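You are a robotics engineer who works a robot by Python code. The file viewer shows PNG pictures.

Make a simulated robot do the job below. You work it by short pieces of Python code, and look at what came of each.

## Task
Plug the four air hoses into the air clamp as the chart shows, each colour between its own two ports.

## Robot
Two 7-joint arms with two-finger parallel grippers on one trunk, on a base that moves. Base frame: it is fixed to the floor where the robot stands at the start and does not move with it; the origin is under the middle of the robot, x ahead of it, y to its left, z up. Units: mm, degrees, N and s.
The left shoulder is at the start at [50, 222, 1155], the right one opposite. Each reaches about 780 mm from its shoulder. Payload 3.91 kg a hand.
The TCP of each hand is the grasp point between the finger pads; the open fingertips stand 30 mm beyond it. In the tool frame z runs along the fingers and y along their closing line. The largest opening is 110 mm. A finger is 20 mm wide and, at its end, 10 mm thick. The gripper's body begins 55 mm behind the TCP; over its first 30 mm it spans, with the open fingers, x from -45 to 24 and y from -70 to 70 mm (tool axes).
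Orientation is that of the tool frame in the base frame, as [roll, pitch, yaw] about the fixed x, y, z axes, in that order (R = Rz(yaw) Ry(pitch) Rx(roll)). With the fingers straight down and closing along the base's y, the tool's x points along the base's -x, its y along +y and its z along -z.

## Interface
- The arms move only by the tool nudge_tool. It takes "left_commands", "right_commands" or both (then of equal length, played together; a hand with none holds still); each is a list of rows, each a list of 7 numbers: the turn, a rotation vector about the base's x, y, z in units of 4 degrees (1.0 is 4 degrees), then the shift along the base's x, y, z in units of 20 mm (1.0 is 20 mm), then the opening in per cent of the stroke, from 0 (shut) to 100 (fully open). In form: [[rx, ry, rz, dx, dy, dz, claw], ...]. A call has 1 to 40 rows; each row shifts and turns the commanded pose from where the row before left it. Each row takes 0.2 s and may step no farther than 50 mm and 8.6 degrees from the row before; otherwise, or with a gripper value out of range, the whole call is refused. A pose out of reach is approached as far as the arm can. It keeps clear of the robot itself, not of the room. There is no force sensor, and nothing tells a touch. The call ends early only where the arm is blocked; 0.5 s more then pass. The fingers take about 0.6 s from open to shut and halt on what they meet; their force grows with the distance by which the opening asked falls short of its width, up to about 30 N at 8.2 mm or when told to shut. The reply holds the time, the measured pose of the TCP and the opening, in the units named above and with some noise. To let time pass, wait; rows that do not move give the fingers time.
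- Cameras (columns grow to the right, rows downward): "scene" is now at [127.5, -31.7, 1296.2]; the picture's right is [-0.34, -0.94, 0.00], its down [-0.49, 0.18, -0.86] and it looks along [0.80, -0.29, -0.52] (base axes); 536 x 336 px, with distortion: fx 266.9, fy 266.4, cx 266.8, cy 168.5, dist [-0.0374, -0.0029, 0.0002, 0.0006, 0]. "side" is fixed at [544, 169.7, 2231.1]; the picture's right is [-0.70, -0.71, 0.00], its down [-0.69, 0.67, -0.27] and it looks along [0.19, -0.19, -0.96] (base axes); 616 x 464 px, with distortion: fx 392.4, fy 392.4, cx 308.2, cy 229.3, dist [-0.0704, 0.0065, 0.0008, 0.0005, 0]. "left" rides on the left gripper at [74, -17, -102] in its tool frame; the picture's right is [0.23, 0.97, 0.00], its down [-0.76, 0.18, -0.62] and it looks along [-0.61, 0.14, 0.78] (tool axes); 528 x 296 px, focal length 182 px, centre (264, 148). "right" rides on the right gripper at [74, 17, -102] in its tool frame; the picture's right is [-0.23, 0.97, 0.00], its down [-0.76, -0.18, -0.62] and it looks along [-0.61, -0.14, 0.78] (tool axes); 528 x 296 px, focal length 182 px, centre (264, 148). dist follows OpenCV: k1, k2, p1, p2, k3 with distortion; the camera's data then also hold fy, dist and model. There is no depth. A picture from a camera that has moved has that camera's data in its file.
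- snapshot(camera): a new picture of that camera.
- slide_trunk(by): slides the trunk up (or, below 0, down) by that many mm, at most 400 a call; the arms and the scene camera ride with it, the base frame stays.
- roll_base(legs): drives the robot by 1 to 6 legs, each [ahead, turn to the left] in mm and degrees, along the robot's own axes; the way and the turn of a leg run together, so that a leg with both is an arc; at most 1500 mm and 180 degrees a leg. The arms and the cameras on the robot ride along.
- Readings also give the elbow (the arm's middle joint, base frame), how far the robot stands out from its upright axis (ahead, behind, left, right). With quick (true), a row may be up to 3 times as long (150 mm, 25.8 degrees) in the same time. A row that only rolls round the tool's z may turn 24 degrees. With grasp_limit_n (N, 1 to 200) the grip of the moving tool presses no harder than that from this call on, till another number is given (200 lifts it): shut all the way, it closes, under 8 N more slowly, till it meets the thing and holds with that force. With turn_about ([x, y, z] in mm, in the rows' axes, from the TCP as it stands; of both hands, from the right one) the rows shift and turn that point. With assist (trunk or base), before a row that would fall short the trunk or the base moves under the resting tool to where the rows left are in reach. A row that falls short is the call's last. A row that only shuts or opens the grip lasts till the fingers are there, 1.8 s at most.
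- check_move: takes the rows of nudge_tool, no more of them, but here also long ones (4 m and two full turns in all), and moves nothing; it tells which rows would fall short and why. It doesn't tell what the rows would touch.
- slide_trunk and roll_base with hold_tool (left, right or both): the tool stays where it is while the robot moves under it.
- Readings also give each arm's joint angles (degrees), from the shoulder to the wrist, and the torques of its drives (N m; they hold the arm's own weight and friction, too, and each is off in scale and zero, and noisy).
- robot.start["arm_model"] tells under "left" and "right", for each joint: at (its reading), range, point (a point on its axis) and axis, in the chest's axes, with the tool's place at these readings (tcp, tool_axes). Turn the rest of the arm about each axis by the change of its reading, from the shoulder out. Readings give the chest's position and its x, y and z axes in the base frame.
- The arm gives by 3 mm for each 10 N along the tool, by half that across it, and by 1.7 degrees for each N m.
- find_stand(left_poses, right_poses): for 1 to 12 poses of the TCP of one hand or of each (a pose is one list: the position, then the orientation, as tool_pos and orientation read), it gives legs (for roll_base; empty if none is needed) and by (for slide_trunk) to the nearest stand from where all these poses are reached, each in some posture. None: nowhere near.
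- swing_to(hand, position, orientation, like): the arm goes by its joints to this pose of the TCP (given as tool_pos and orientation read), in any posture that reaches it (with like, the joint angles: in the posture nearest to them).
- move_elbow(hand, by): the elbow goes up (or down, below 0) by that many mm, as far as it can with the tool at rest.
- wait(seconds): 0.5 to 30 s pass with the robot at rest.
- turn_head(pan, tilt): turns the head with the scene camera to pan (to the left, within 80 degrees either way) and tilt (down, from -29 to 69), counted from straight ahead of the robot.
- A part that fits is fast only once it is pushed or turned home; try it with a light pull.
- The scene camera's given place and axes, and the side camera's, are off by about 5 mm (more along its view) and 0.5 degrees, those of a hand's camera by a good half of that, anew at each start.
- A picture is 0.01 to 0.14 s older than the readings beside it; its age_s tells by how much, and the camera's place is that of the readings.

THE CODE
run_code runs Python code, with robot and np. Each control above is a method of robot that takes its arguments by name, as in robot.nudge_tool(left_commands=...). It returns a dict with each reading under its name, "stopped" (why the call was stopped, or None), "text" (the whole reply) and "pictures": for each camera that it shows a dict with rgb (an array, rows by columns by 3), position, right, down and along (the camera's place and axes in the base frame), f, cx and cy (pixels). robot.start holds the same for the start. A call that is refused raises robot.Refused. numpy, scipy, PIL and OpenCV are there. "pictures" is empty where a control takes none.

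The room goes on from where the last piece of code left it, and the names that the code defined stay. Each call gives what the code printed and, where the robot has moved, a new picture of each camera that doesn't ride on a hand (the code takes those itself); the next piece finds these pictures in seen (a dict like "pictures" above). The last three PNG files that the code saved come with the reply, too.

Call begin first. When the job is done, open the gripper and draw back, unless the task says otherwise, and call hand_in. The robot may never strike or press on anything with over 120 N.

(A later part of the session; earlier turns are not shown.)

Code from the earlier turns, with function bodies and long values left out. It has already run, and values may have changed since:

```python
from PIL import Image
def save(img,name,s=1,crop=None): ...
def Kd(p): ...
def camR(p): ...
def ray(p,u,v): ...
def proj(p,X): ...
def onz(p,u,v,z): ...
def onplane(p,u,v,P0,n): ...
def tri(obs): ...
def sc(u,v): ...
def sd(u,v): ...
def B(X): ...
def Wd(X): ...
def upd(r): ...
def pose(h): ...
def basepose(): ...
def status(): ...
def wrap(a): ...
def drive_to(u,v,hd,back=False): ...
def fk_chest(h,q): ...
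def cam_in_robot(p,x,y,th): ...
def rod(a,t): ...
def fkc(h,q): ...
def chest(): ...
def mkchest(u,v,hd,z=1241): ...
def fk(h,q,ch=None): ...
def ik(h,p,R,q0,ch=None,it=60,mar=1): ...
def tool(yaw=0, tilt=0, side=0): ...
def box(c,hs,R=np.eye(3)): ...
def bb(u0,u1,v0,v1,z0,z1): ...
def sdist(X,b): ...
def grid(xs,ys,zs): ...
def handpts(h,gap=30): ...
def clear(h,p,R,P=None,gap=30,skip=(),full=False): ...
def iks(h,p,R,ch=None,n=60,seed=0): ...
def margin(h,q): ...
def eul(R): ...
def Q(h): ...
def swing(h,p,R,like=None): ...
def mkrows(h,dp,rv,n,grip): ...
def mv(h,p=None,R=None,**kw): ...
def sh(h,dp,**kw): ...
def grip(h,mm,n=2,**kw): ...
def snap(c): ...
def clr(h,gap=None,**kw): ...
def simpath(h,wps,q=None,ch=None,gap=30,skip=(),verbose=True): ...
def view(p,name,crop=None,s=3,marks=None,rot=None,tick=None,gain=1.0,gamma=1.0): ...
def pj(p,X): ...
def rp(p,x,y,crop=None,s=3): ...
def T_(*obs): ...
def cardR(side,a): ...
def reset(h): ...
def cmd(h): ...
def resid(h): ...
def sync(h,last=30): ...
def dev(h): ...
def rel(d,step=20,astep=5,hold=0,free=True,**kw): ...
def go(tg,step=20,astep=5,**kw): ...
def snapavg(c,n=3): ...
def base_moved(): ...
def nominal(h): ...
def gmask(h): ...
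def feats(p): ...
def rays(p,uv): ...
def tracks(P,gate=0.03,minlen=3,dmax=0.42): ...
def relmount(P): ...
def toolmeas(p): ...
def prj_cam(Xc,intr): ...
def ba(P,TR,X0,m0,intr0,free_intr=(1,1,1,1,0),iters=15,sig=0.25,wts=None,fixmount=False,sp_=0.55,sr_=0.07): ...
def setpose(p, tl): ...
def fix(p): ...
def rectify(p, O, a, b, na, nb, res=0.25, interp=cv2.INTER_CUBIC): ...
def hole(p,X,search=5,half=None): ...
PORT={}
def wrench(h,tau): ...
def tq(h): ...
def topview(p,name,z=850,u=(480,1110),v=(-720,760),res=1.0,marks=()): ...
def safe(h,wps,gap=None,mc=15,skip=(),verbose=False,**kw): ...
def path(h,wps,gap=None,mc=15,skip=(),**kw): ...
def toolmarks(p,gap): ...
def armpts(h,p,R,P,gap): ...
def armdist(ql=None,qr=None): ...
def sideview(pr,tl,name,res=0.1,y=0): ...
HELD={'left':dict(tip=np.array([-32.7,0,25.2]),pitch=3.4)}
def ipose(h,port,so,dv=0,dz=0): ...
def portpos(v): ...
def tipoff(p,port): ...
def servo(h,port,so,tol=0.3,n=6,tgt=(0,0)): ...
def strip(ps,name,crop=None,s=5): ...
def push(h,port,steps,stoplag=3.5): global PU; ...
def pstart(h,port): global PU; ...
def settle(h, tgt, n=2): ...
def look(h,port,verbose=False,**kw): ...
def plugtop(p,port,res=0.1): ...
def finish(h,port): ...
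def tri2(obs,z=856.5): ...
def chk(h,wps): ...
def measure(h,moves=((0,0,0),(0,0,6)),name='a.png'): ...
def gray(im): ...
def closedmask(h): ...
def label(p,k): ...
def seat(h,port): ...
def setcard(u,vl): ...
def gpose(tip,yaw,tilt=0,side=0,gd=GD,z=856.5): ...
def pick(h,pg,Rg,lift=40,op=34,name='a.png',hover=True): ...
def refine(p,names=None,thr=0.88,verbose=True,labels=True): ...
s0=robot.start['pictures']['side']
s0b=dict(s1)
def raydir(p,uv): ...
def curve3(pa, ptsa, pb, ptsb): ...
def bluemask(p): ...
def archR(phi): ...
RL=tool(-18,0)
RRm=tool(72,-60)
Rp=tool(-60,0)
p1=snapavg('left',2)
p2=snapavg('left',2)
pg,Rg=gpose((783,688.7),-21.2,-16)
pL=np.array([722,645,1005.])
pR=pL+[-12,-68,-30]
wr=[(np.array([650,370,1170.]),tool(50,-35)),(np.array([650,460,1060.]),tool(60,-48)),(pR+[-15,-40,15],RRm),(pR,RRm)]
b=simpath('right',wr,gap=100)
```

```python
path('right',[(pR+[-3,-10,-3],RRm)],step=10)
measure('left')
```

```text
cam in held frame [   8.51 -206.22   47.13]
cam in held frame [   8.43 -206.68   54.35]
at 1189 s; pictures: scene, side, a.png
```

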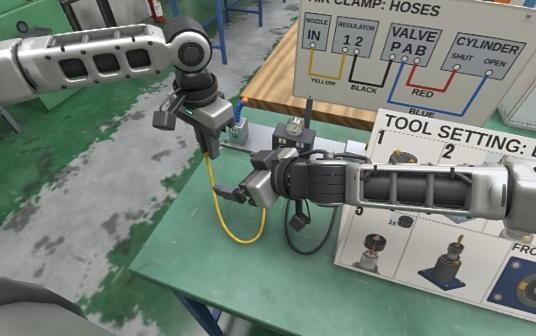

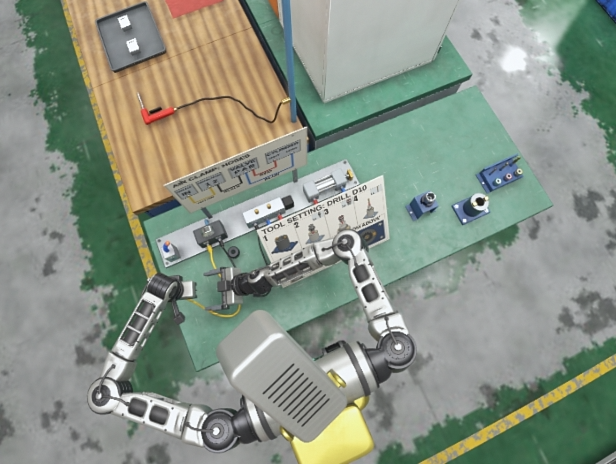

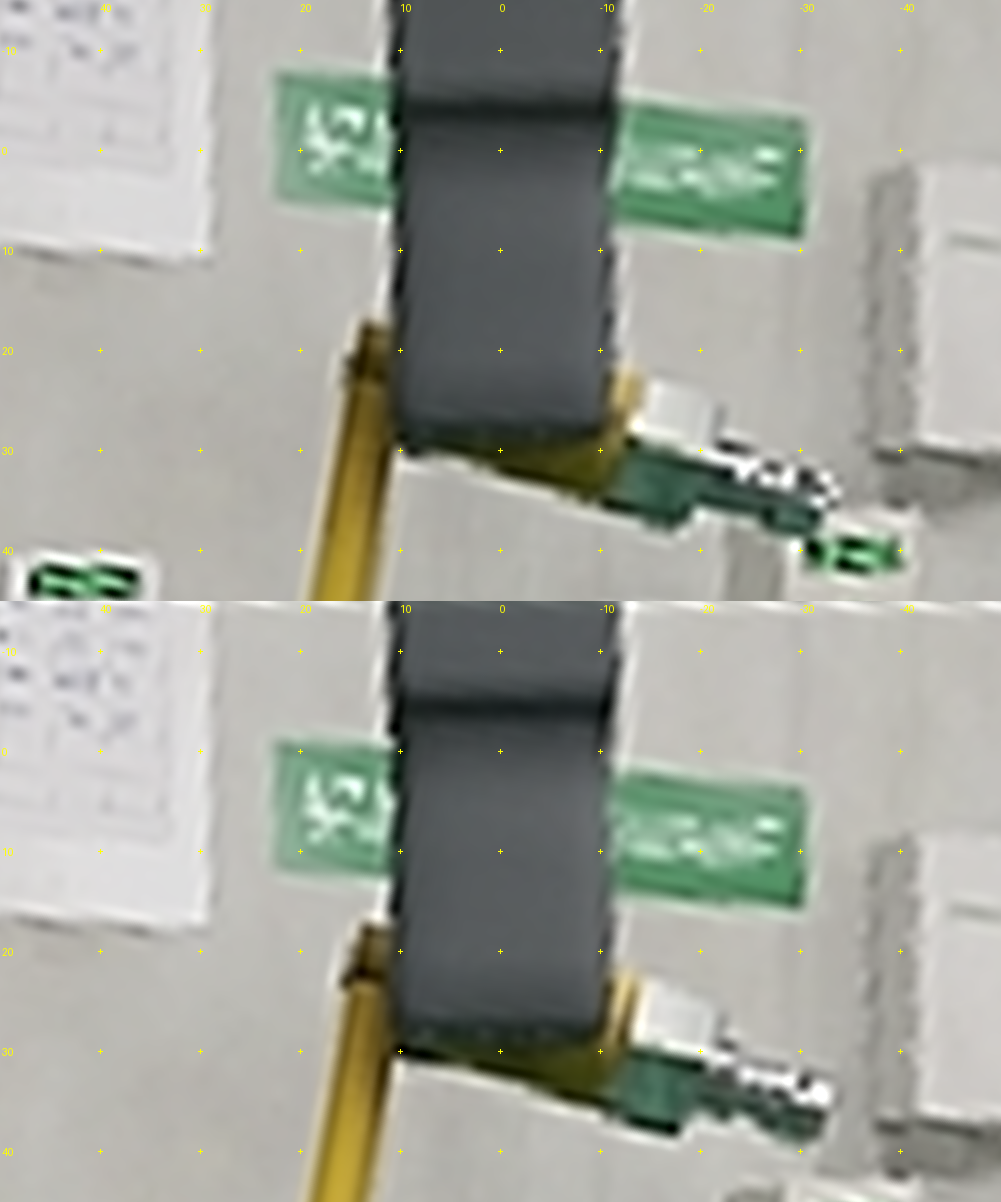

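```python
HELD['left']=dict(tip=np.array([-32.5,0,35.3]),pitch=16.9)
wr=[(pR+[-15,-40,15],RRm),(np.array([650,460,1060.]),tool(60,-48)),(np.array([650,370,1170.]),tool(50,-35)),(np.array([680,250,1230.]),tool(40,-30))]
path('right',wr,step=14)
p16,R16=ipose('left','IN',16); p45,R45=ipose('left','IN',45); pin,Rin=ipose('left','IN',-14)
simpath('left',[(p45+[0,0,12],R45),(p16,R16),(pin,Rin)],gap=13)
path('left',[(np.array([755,660,965.]),tool(-5,-12)),(p45+[0,0,12],R45),(p16,R16)],step=10,mc=12)
r=look('left','IN',verbose=True)
print([x for x in r if not isinstance(x,dict)])
pl=fix(snapavg('left',2))
view(pl,'b.png',crop=(130,80,370,210),s=5,rot=True,marks=[pj(pl,PORT['IN']),pj(pl,PORT['1'])])
print(clr('left',gap=13))
```

```text
left [794.72 669.68 928.23] ok True margin 30.3 (46.6, 'finger', 'bench') [ 70.52  54.77 -87.98  95.04  64.93 -65.1   46.43]
left [823.72 669.79 916.23] ok True margin 50.8 (34.6, 'finger', 'bench') [ 70.26  49.8  -87.88  85.85  66.44 -63.26  42.2 ]
left [853.72 669.9  916.23] ok True margin 52.2 (8.9, 'finger', 'noz') [ 71.13  44.87 -87.26  76.58  68.91 -62.82  37.15]
[('LIN', 0.94, [-0.13, -0.16]), ('L1', 0.97, [-0.03, 0.03]), ('L2', 0.97, [0.06, 0.07])] corr [ 0.32 -0.52 -0.37 -0.02  0.01  0.03]
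[array([-15.05,  -0.47,   0.47]), array([-0.15,  0.12])]
[(35.1, 'finger', 'bench'), (37.9, 'finger', 'noz'), (43.3, 'body', 'noztip'), (60.7, 'finger', 'noztip'), (61.9, 'body', 'noz')]
at 1202 s; pictures: scene, side, b.png
```

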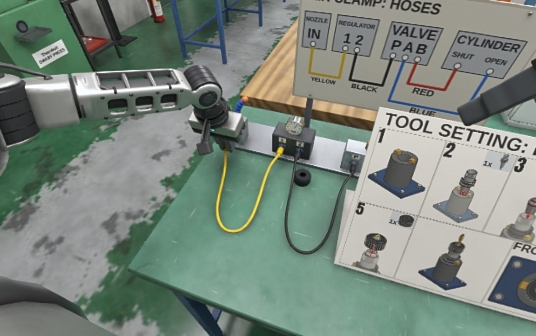

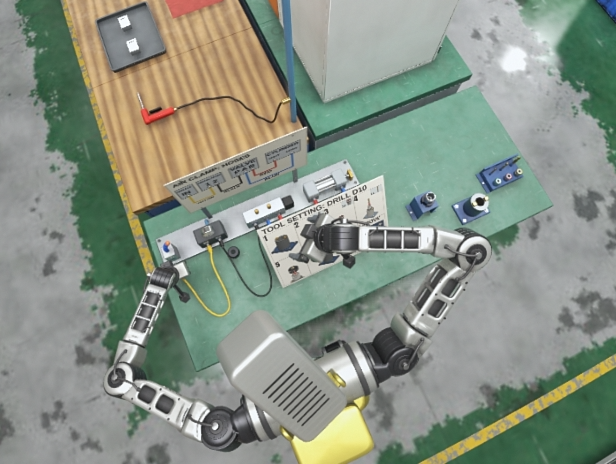

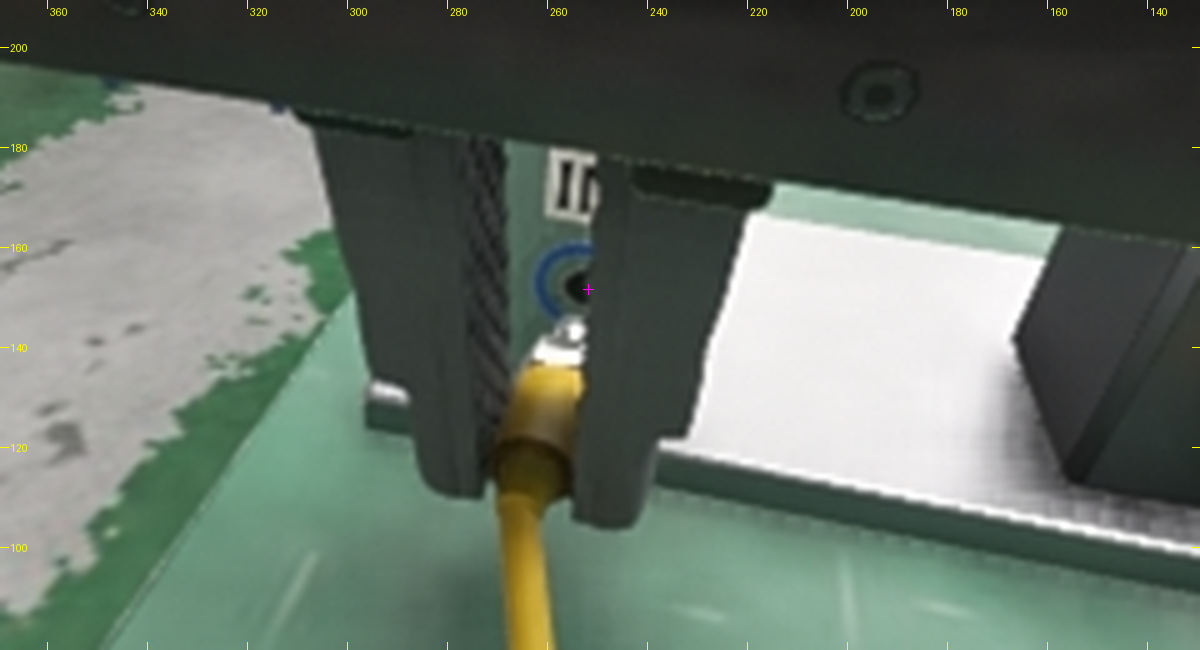

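```python
def servo2(h,port,so,tol=0.35,n=7,g=0.5):
    for i in range(n):
        r=look(h,port); o=[x for x in r if not isinstance(x,dict)][0]
        print(o.round(2))
        du=-so-o[0]
        if abs(o[1])<tol and abs(o[2])<tol and abs(du)<1: return o
        sh(h,[du*(0.9 if abs(du)>1 else 0),-g*o[1],-g*o[2]],step=3,hold=3,free=False)
servo2('left','IN',7,n=3); servo2('left','IN',3)
r=look('left','IN',verbose=True)
pl=fix(snapavg('left',2))
view(pl,'b.png',crop=(200,90,320,190),s=8,rot=True,marks=[pj(pl,PORT['IN'])])
```

```text
[-15.05  -0.47   0.47]
[-7.88  1.06 -0.01]
[-8.02  1.01 -0.07]
[-7.42 -0.41 -0.15]
[-2.79 -1.04  0.31]
[-2.74 -0.73  0.37]
[-2.53  0.18 -0.75]
[-2.31 -0.17  0.08]
[('LIN', 0.93, [0.04, -0.01]), ('L1', 0.96, [0.02, -0.04]), ('L2', 0.96, [-0.04, 0.05])] corr [-0.16  0.04  0.17 -0.02 -0.   -0.  ]
at 1209 s; pictures: scene, side, b.png
```

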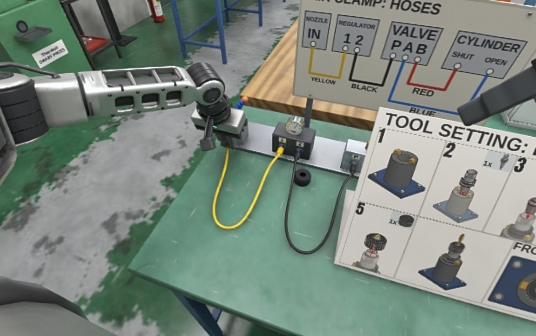

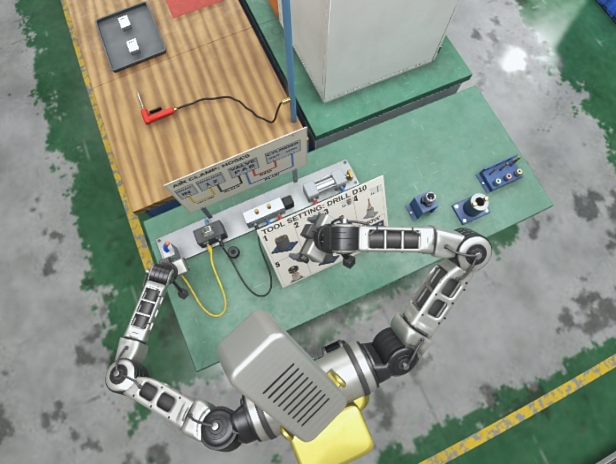

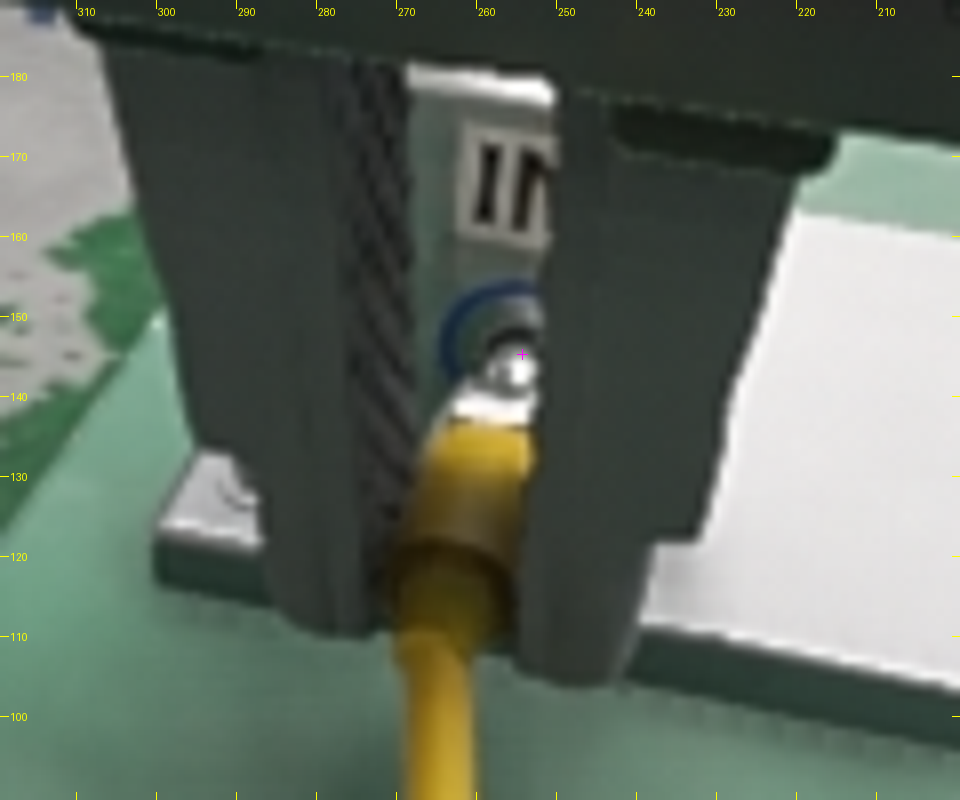

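```python
ps,ok=seat('left','IN')
print(ok, clr('left',gap=13))
pl=snapavg('left',2)
view(pl,'b.png',crop=(200,90,320,190),s=8,rot=True)
```

```text
cmd -0.3 off [-0.31  0.5   0.35] lag -0.0 ang [-0.13  0.14] F [ 2.33 -2.27  0.14] gap 12.2
cmd 1.7 off [1.   0.2  0.23] lag 0.7 ang [-0.12  0.03] F [ 5.3  -2.11 -0.84] gap 12.1
cmd 3.7 off [2.33 0.34 0.36] lag 1.4 ang [-0.09  0.02] F [ 7.29 -3.56 -1.02] gap 12.1
cmd 5.7 off [3.28 0.32 0.21] lag 2.4 ang [-0.07 -0.16] F [ 9.76 -2.46 -1.96] gap 12.1
cmd 7.7 off [5.37 0.34 0.16] lag 2.3 ang [-0.18 -0.16] F [ 6.44 -2.19 -0.51] gap 12.1
cmd 9.7 off [6.55 0.33 0.17] lag 3.1 ang [-0.06 -0.19] F [11.36 -2.87 -3.02] gap 12.1
cmd 11.7 off [6.88 0.38 0.32] lag 4.8 ang [-0.06 -0.51] F [15.76 -2.8  -2.7 ] gap 12.1
cmd 13.0 off [7.5  0.46 0.19] lag 5.5 ang [-0.12 -0.61] F [20.27 -2.8  -3.19] gap 12.2
cmd 14.3 off [ 7.81  0.44 -0.1 ] lag 6.5 ang [-0.12 -0.79] F [19.97 -2.29 -3.38] gap 12.2
cmd 15.6 off [ 7.94  0.44 -0.07] lag 7.7 ang [-0.11 -0.79] F [21.62 -1.5  -6.65] gap 12.2
cmd 16.9 off [10.26  0.29 -0.29] lag 6.6 ang [-0.01 -0.7 ] F [19.78 -2.67 -3.81] gap 12.2
cmd 18.2 off [11.09  0.67  0.02] lag 7.1 ang [-0.1  -0.73] F [21.12 -2.24 -3.89] gap 12.2
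cmd 19.5 off [11.67  0.81  0.1 ] lag 7.8 ang [-0.09 -0.79] F [16.38 -1.63 -2.01] gap 12.2
cmd 20.8 off [11.5   1.01  0.25] lag 9.3 ang [-0.02 -0.9 ] F [21.65 -2.72 -2.88] gap 12.2
cmd 22.1 off [12.16  0.57 -0.34] lag 9.9 ang [-0.11 -1.15] F [23.73 -3.01 -3.81] gap 12.2
STUCK
False [(10.5, 'finger', 'noz'), (14.0, 'body', 'noztip'), (33.6, 'finger', 'noztip'), (35.8, 'finger', 'bench'), (53.5, 'body', 'noz')]
at 1217 s; pictures: scene, side, b.png
```

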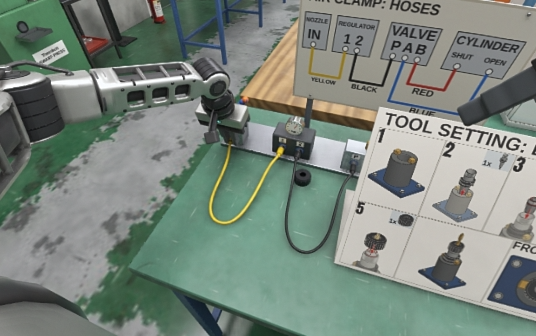

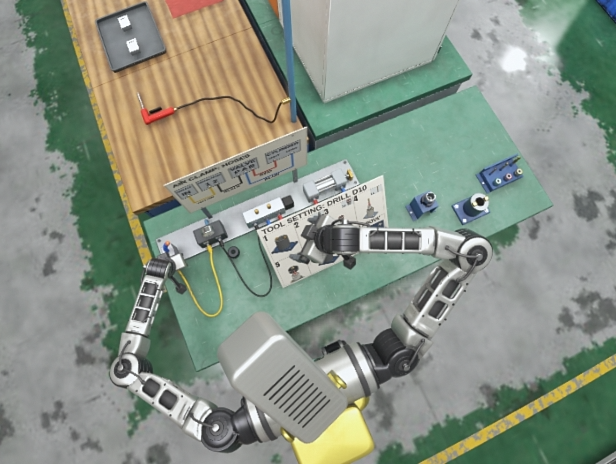

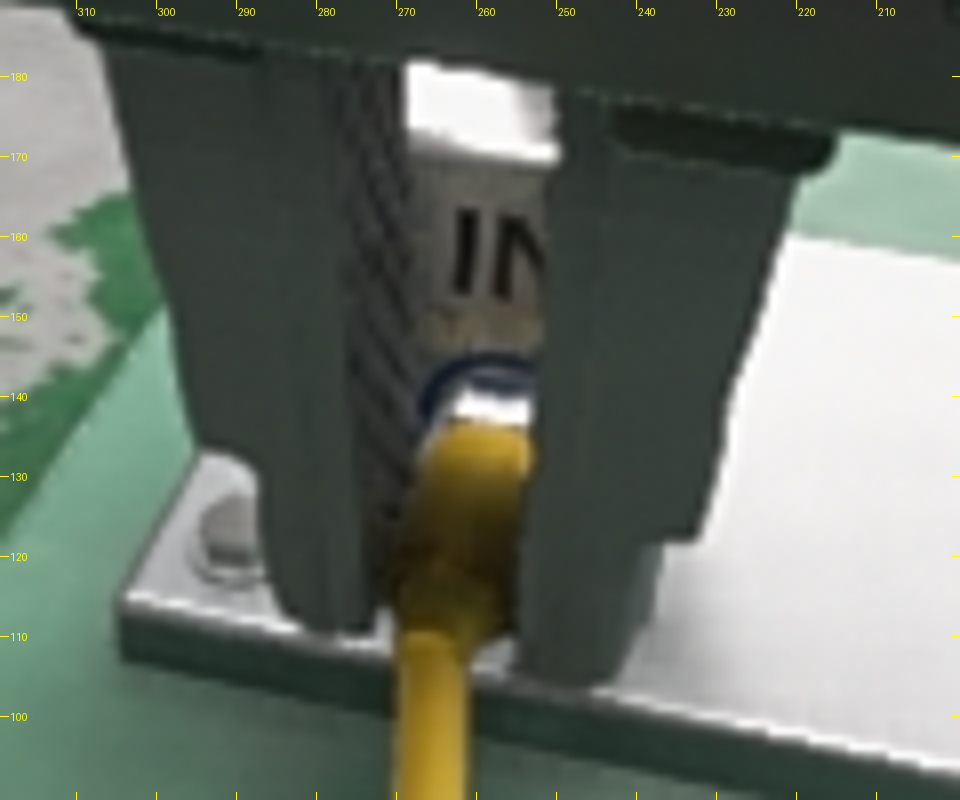

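```python
_=push('left','IN',[1.3],stoplag=99)
finish('left','IN')
pl=snapavg('left',2)
view(pl,'b.png',crop=(130,40,370,200),s=5,rot=True)
status()
```

```text
cmd 23.4 off [12.71  0.48 -0.86] lag 10.7 ang [-0.21 -1.36] F [26.61 -2.3  -4.38] gap 12.2
cmd 18.0 off [13.46 -0.11 -1.43] lag 4.6 ang [-0.1  -0.79] F [12.78 -2.13 -1.09] gap 12.2
cmd 12.7 off [13.03  0.44 -0.94] lag -0.3 ang [-0.23 -0.03] F [ 4.56 -1.94  1.28] gap 12.2
cmd 10.3 off [12.59  0.4  -1.25] lag -2.3 ang [-0.13  0.19] F [-2.32 -0.46  2.83] gap 12.2
cmd 8.1 off [12.25  0.84 -0.73] lag -4.1 ang [-0.03  0.44] F [-4.6  -1.16  2.71] gap 12.2
cmd 12.3 off [12.63  0.43 -1.13] lag -0.4 ang [-0.13  0.13] F [ 1.72 -2.    2.53] gap 12.2
t 1225.8 base [287.53 390.82  -0.9 ] chest [ 285.38  390.88 1239.7 ] trunk [-482.0, 0.0] out [564.0, 293.0, 506.0, 517.0]
left [827.04 669.66 965.9 ] x [-0.956, -0.0, -0.292] z [0.292, 0.002, -0.956] gap 28.8 elb [ 535.66  833.74 1188.5 ] q [75.8, 51.6, -86.8, 89.0, 69.9, -68.9, 41.4]
right [ 681.44  250.72 1229.3 ] x [-0.662, -0.56, -0.498] z [0.385, 0.316, -0.867] gap 99.7 elb [ 478.13  -65.21 1355.3 ] q [129.5, 54.9, -101.4, 122.5, 106.2, -69.3, 28.1]
at 1226 s; pictures: scene, side, b.png
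```

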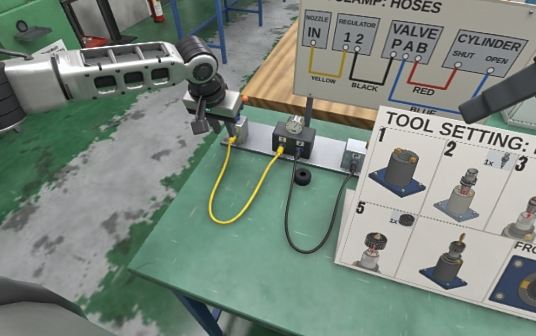

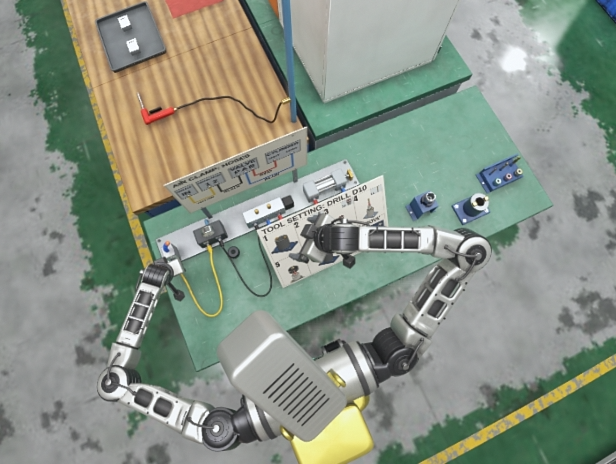

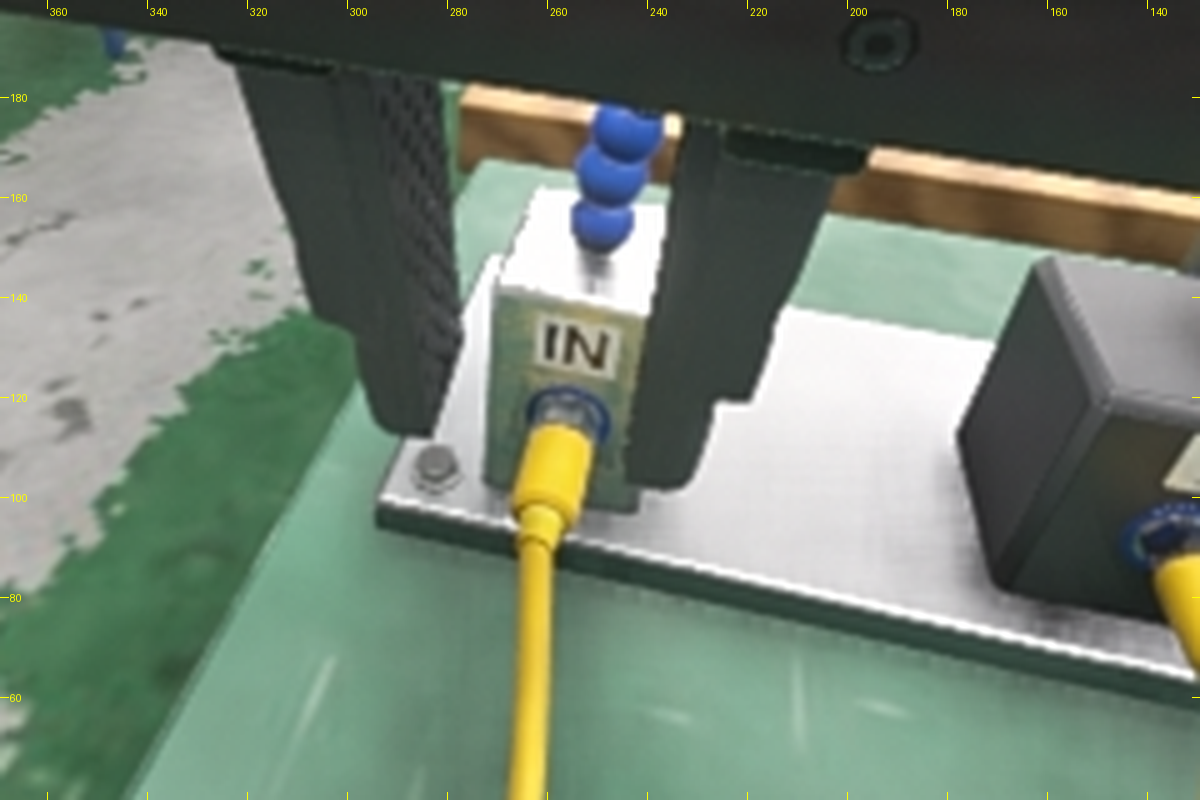

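```python
grip('left',110,n=2)
w=[(np.array([810,640,1000.]),tool(0,-5)),(np.array([835,620,1000.]),tool(0,12))]
simpath('left',w,gap=110)
path('left',w,mc=12)
pa=fix(snapavg('left',4))
topview(pa,'a.png',z=891.9,u=(830,900),v=(475,695),res=0.15)
view(pa,'b.png',s=2,rot=True)
```

```text
left [ 810.  640. 1000.] ok True margin 31.6 (54.8, 'finger', 'noz') [ 80.76  45.67 -85.6   84.93  80.55 -83.38  40.1 ]
left [ 835.  620. 1000.] ok True margin 18.0 (41.7, 'body', 'noztip') [ 82.68  28.13 -86.46  54.35  90.15 -97.02  27.02]
at 1229 s; pictures: scene, side, a.png, b.png
```

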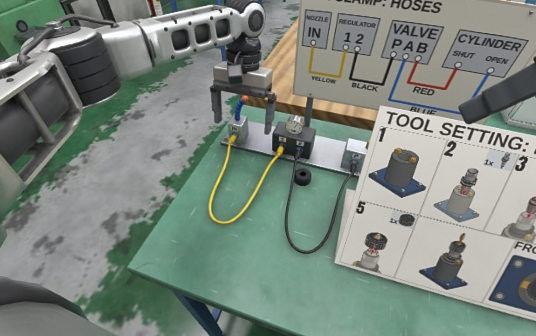

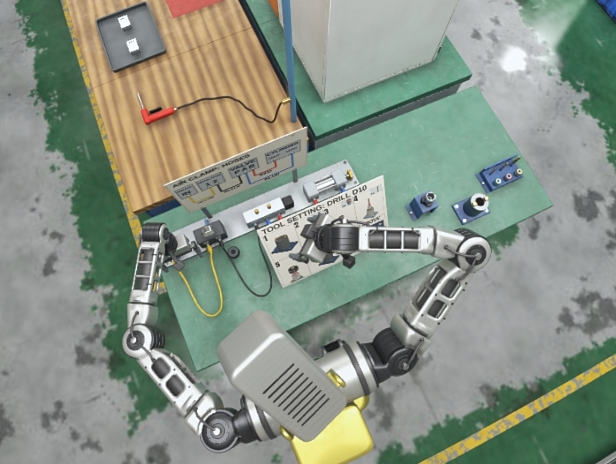

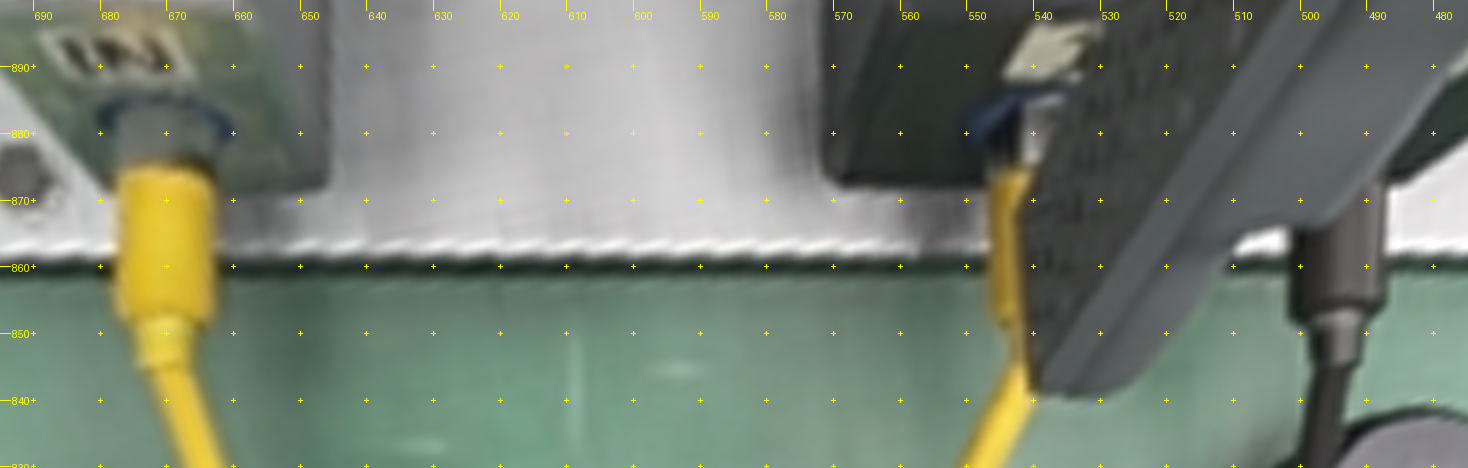

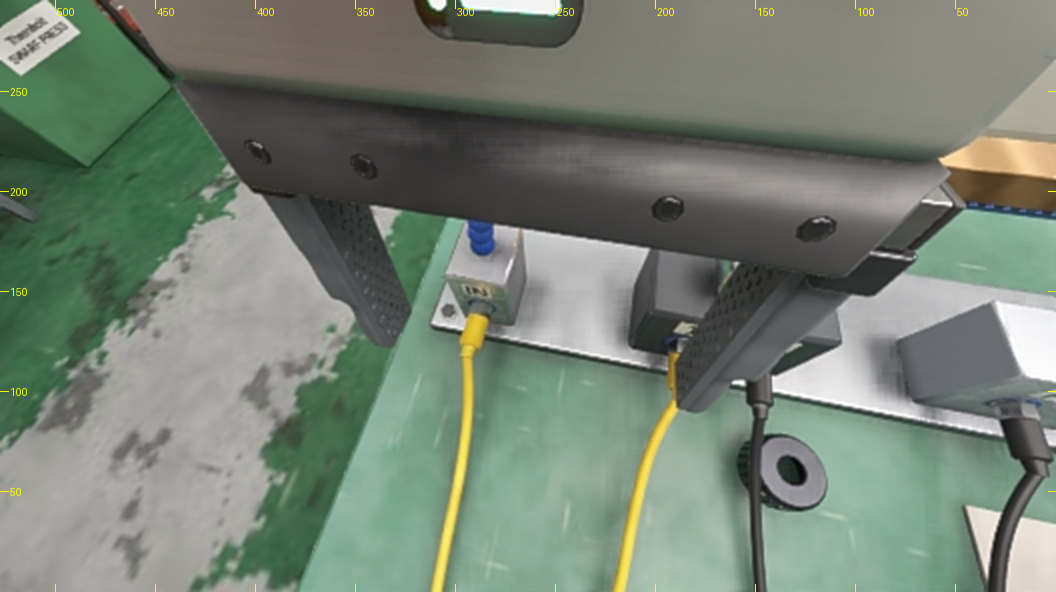

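```python
w=[(np.array([835,530,1010.]),tool(0,12))]
simpath('left',w,gap=110)
path('left',w,mc=12)
pa=fix(snapavg('left',4))
topview(pa,'a.png',z=891.9,u=(830,900),v=(470,570),res=0.1)
w=[(np.array([820,540,1080.]),tool(-45,-10)),(np.array([860,480,1075.]),tool(-88,-15))]
simpath('left',w,gap=110)
path('left',w,mc=15)
pb=fix(snapavg('left',4))
topview(pb,'b.png',z=891.9,u=(820,910),v=(-10,390),res=0.28)
view(pb,'c.png',crop=(150,0,380,190),s=5,rot=True)
```

```text
left [ 835.  530. 1010.] ok True margin 16.7 (45.2, 'body', 'noztip') [ 83.02  17.22 -84.63  51.62  89.64 -98.27  35.26]
left [ 820.  540. 1080.] ok True margin 17.9 (57.6, 'wrist', 'hchart') [ 86.09  35.34 -79.49  84.4   85.27 -87.91   4.12]
left [ 860.  480. 1075.] ok True margin 27.6 (40.9, 'finger', 'hchart') [ 85.45  20.57 -77.37  60.52  91.98 -87.41 -47.98]
at 1235 s; pictures: scene, side, a.png, b.png, c.png
```

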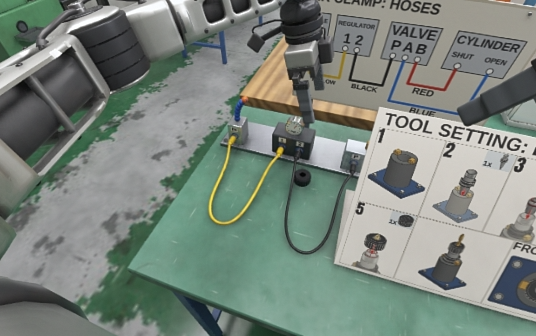

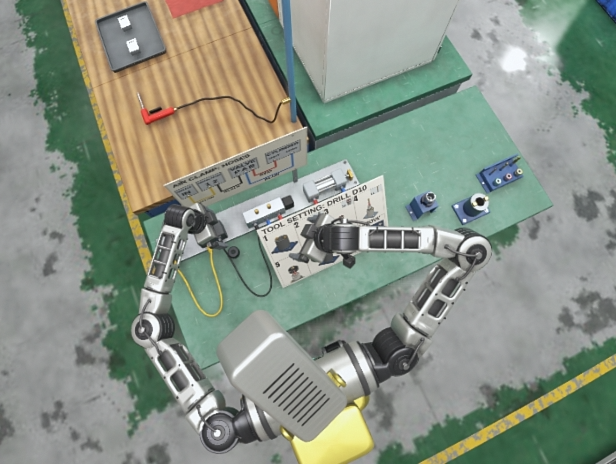

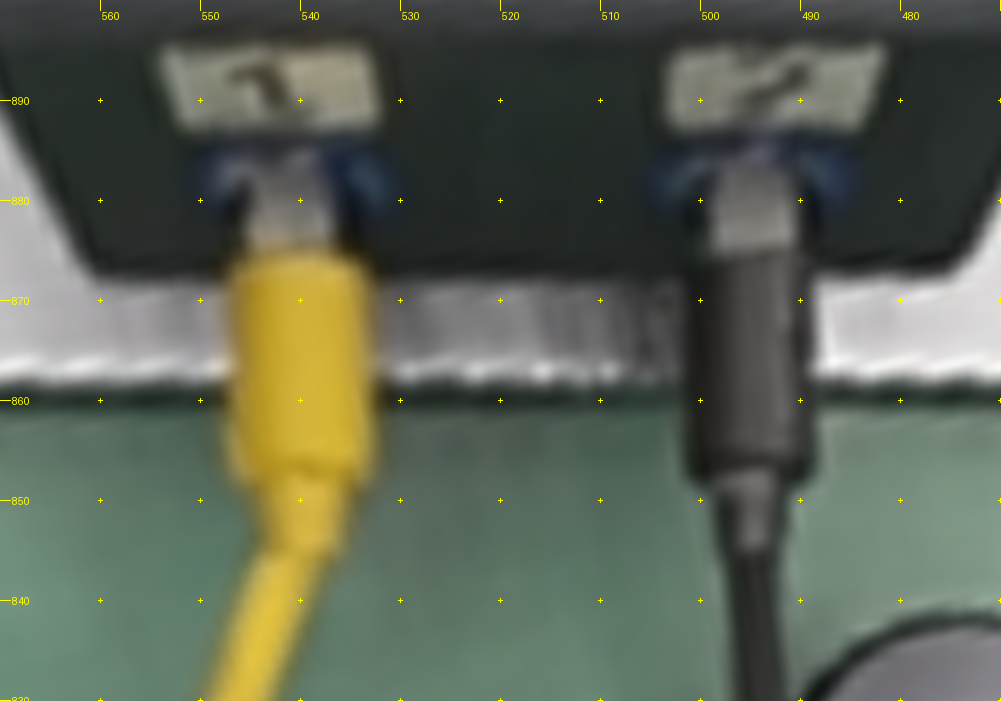

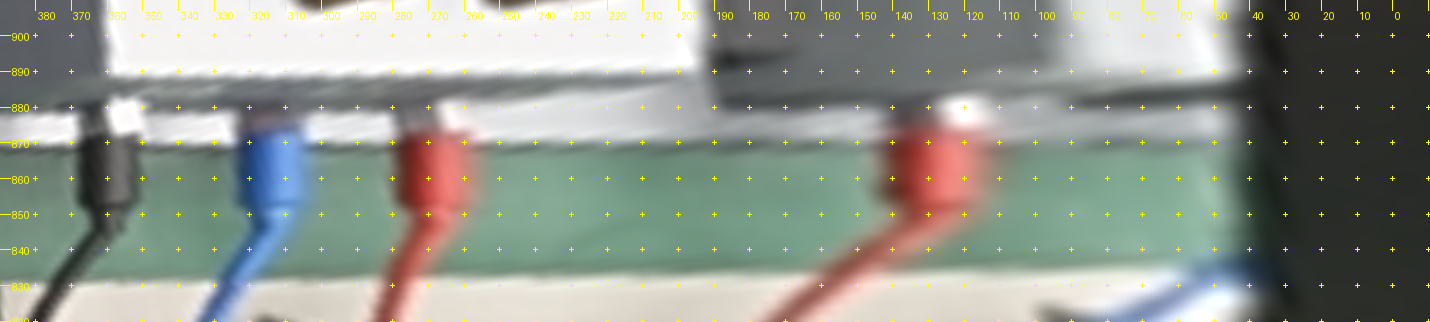

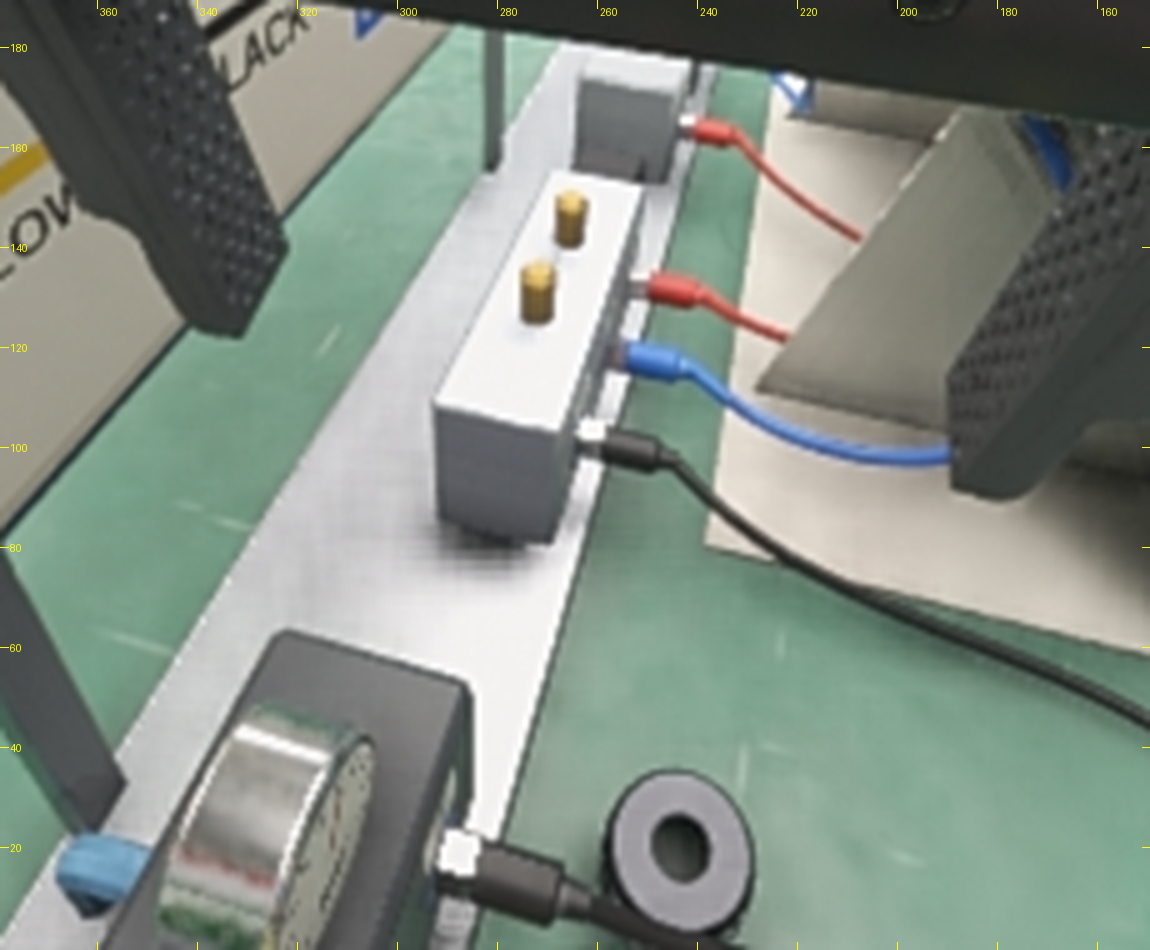

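```python
path('left',[(np.array([810,560,1130.]),tool(-55,-20)),(np.array([680,670,1260.]),tool(-20,-35))])
w=[(np.array([720,80,1240.]),tool(50,-20)),(np.array([850,0,1200.]),tool(85,-15)),(np.array([860,-10,1110.]),tool(88,-15))]
b=simpath('right',w,gap=80)
grip('right',80,n=1)
if all(x[0] for x in b):
    path('right',w,mc=15)
    pb=fix(snapavg('right',4))
    topview(pb,'b.png',z=891.9,u=(820,910),v=(-10,390),res=0.28)
    view(pb,'c.png',crop=(150,0,380,190),s=5,rot=True)
```

```text
right [ 720.   80. 1240.] ok True margin 23.2 (96.4, 'finger', 'card') [ 127.83   66.36 -102.67   97.94  114.21  -90.57  -16.5 ]
right [ 850.    0. 1200.] ok True margin 12.0 (51.5, 'finger', 'card') [ 109.87   35.73 -104.02   29.73  115.28 -103.04  -89.06]
right [ 860.  -10. 1110.] ok True margin 13.6 (12.8, 'finger', 'card') [ 100.26   37.32 -103.98   30.7   115.73  -94.52  -94.98]
[ 720.   80. 1240.] (True, 23.23518351114366, (96.4, 'finger', 'card'), array([ 127.82,   66.35, -102.68,   97.91,  114.21,  -90.56,  -16.53]))
[ 850.    0. 1200.] (True, 11.940722245372527, (51.6, 'finger', 'card'), array([ 109.84,   35.67, -104.02,   29.59,  115.28, -103.06,  -89.13]))
[ 860.  -10. 1110.] (True, 13.538668019453027, (12.8, 'finger', 'card'), array([ 100.23,   37.25, -103.98,   30.57,  115.74,  -94.55,  -95.04]))
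Traceback (most recent call last):
  File "code179", line 6, in <module>
    path('right',w,mc=15)
    ~~~~^^^^^^^^^^^^^^^^^
  File "code30", line 16, in path
    for w in safe(h,wps,gap,mc,skip): mv(h,*w,**kw)
             ~~~~^^^^^^^^^^^^^^^^^^^
  File "code30", line 13, in safe
    raise RuntimeError('path not safe')
RuntimeError: path not safe
at 1240 s; pictures: scene, side
```

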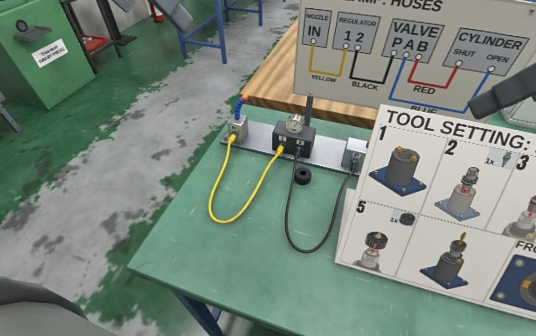

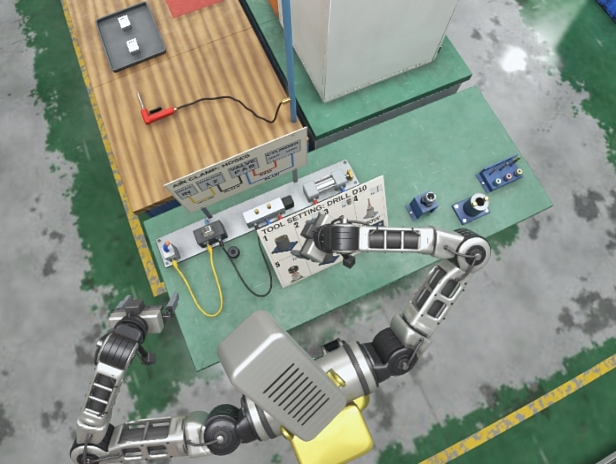

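```python
w=[(np.array([720,80,1240.]),tool(50,-20)),(np.array([835,10,1185.]),tool(85,-10))]
path('right',w,mc=20)
pb=fix(snapavg('right',4))
topview(pb,'b.png',z=891.9,u=(820,910),v=(-10,390),res=0.28)
view(pb,'c.png',crop=(150,0,380,190),s=5,rot=True)
```

```text
at 1245 s; pictures: scene, side, b.png, c.png
```

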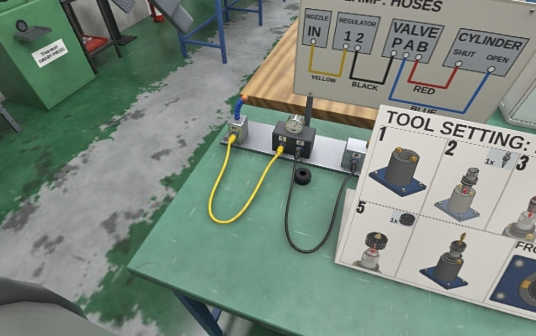

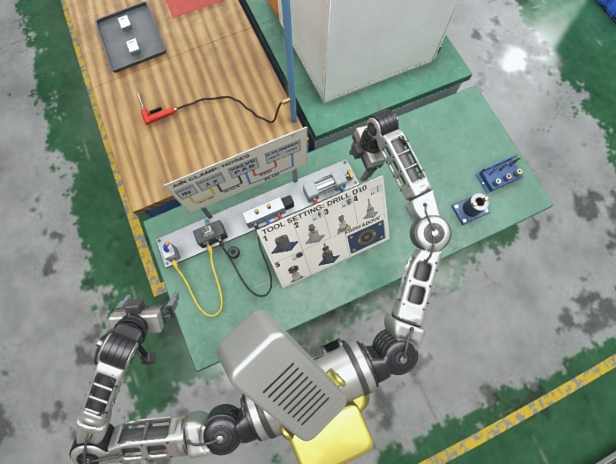

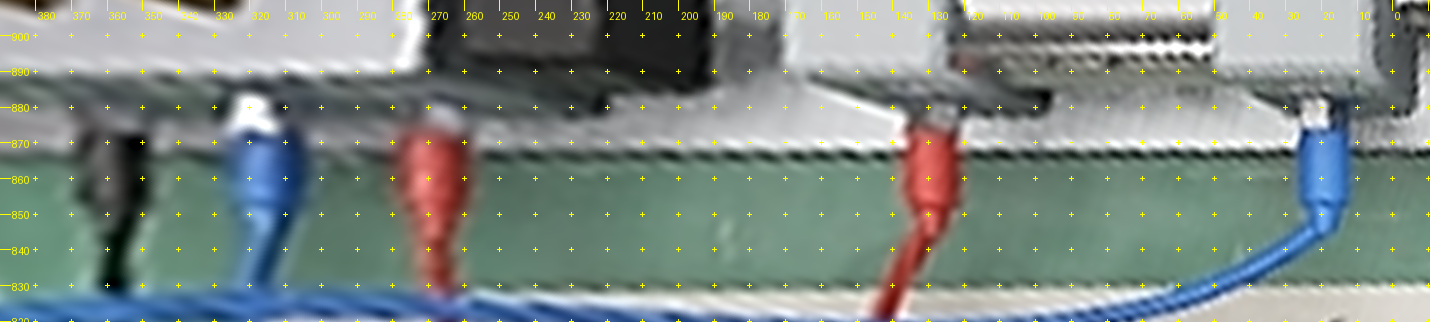

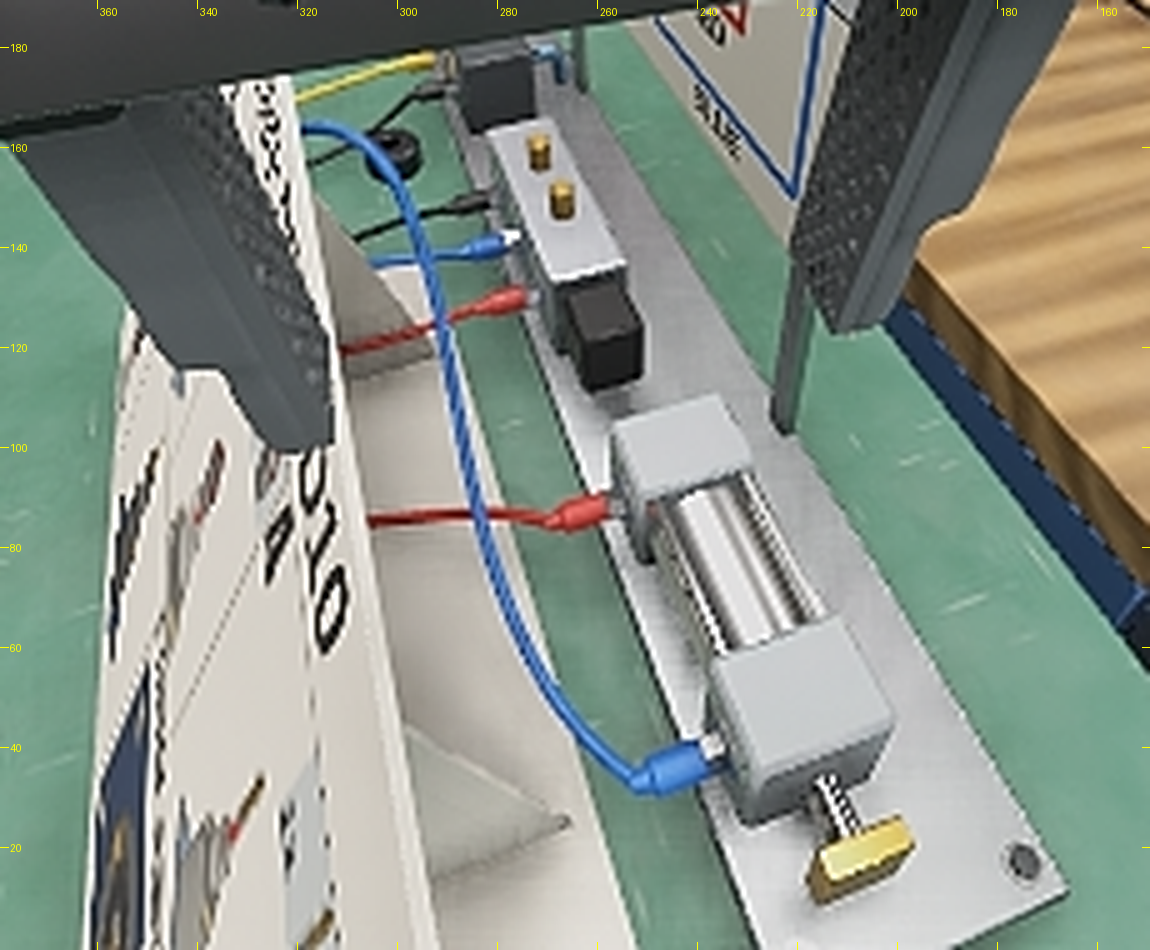

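```python
path('right',[(np.array([760,60,1260.]),tool(55,-22)),(np.array([680,120,1270.]),tool(25,-35))],mc=20)
r=robot.roll_base(legs=[[-250,0]]); upd(r); print(r['stopped'])
base_moved()
upd(robot.turn_head(pan=-8,tilt=35))
upd(robot.wait(seconds=10))
s1=snapavg('side',3)
a=view(s0,None,crop=(130,70,570,380),s=3); b=view(s1,None,crop=(130,70,570,380),s=3)
a.save('a.png'); b.save('b.png')
ims=[topview(p,None,z=1115,u=(720,860),v=(-120,400),res=0.4) for p in (s0b,s1)]
nn=[topview(p,None,z=874,u=(780,870),v=(420,520),res=0.25) for p in (s0b,s1)]
W=Image.new('RGB',(ims[0].width+400,max(720,ims[0].height*2))); W.paste(ims[0],(0,0)); W.paste(ims[1],(0,ims[0].height)); W.paste(nn[0],(ims[0].width,0)); W.paste(nn[1],(ims[0].width,360)); W.save('c.png')
status()
```

```text
None
t 1261.8 base [ 42.   393.82  -0.3 ] chest [  38.87  393.63 1234.5 ] trunk [-477.0, 5.0] out [441.0, 293.0, 574.0, 568.0]
left [ 433.45  674.24 1262.3 ] x [-0.77, 0.277, -0.575] z [0.543, -0.19, -0.818] gap 109.9 elb [ 177.7   898.74 1262.1 ] q [100.8, 76.0, -60.5, 122.7, 96.9, -91.4, 30.0]
right [ 434.78  123.85 1270.7 ] x [-0.739, -0.354, -0.574] z [0.52, 0.242, -0.819] gap 79.7 elb [ 156.51 -109.71 1300.6 ] q [134.3, 74.8, -97.7, 120.4, 104.7, -81.6, 23.1]
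at 1262 s; pictures: scene, side, a.png, b.png, c.png
```

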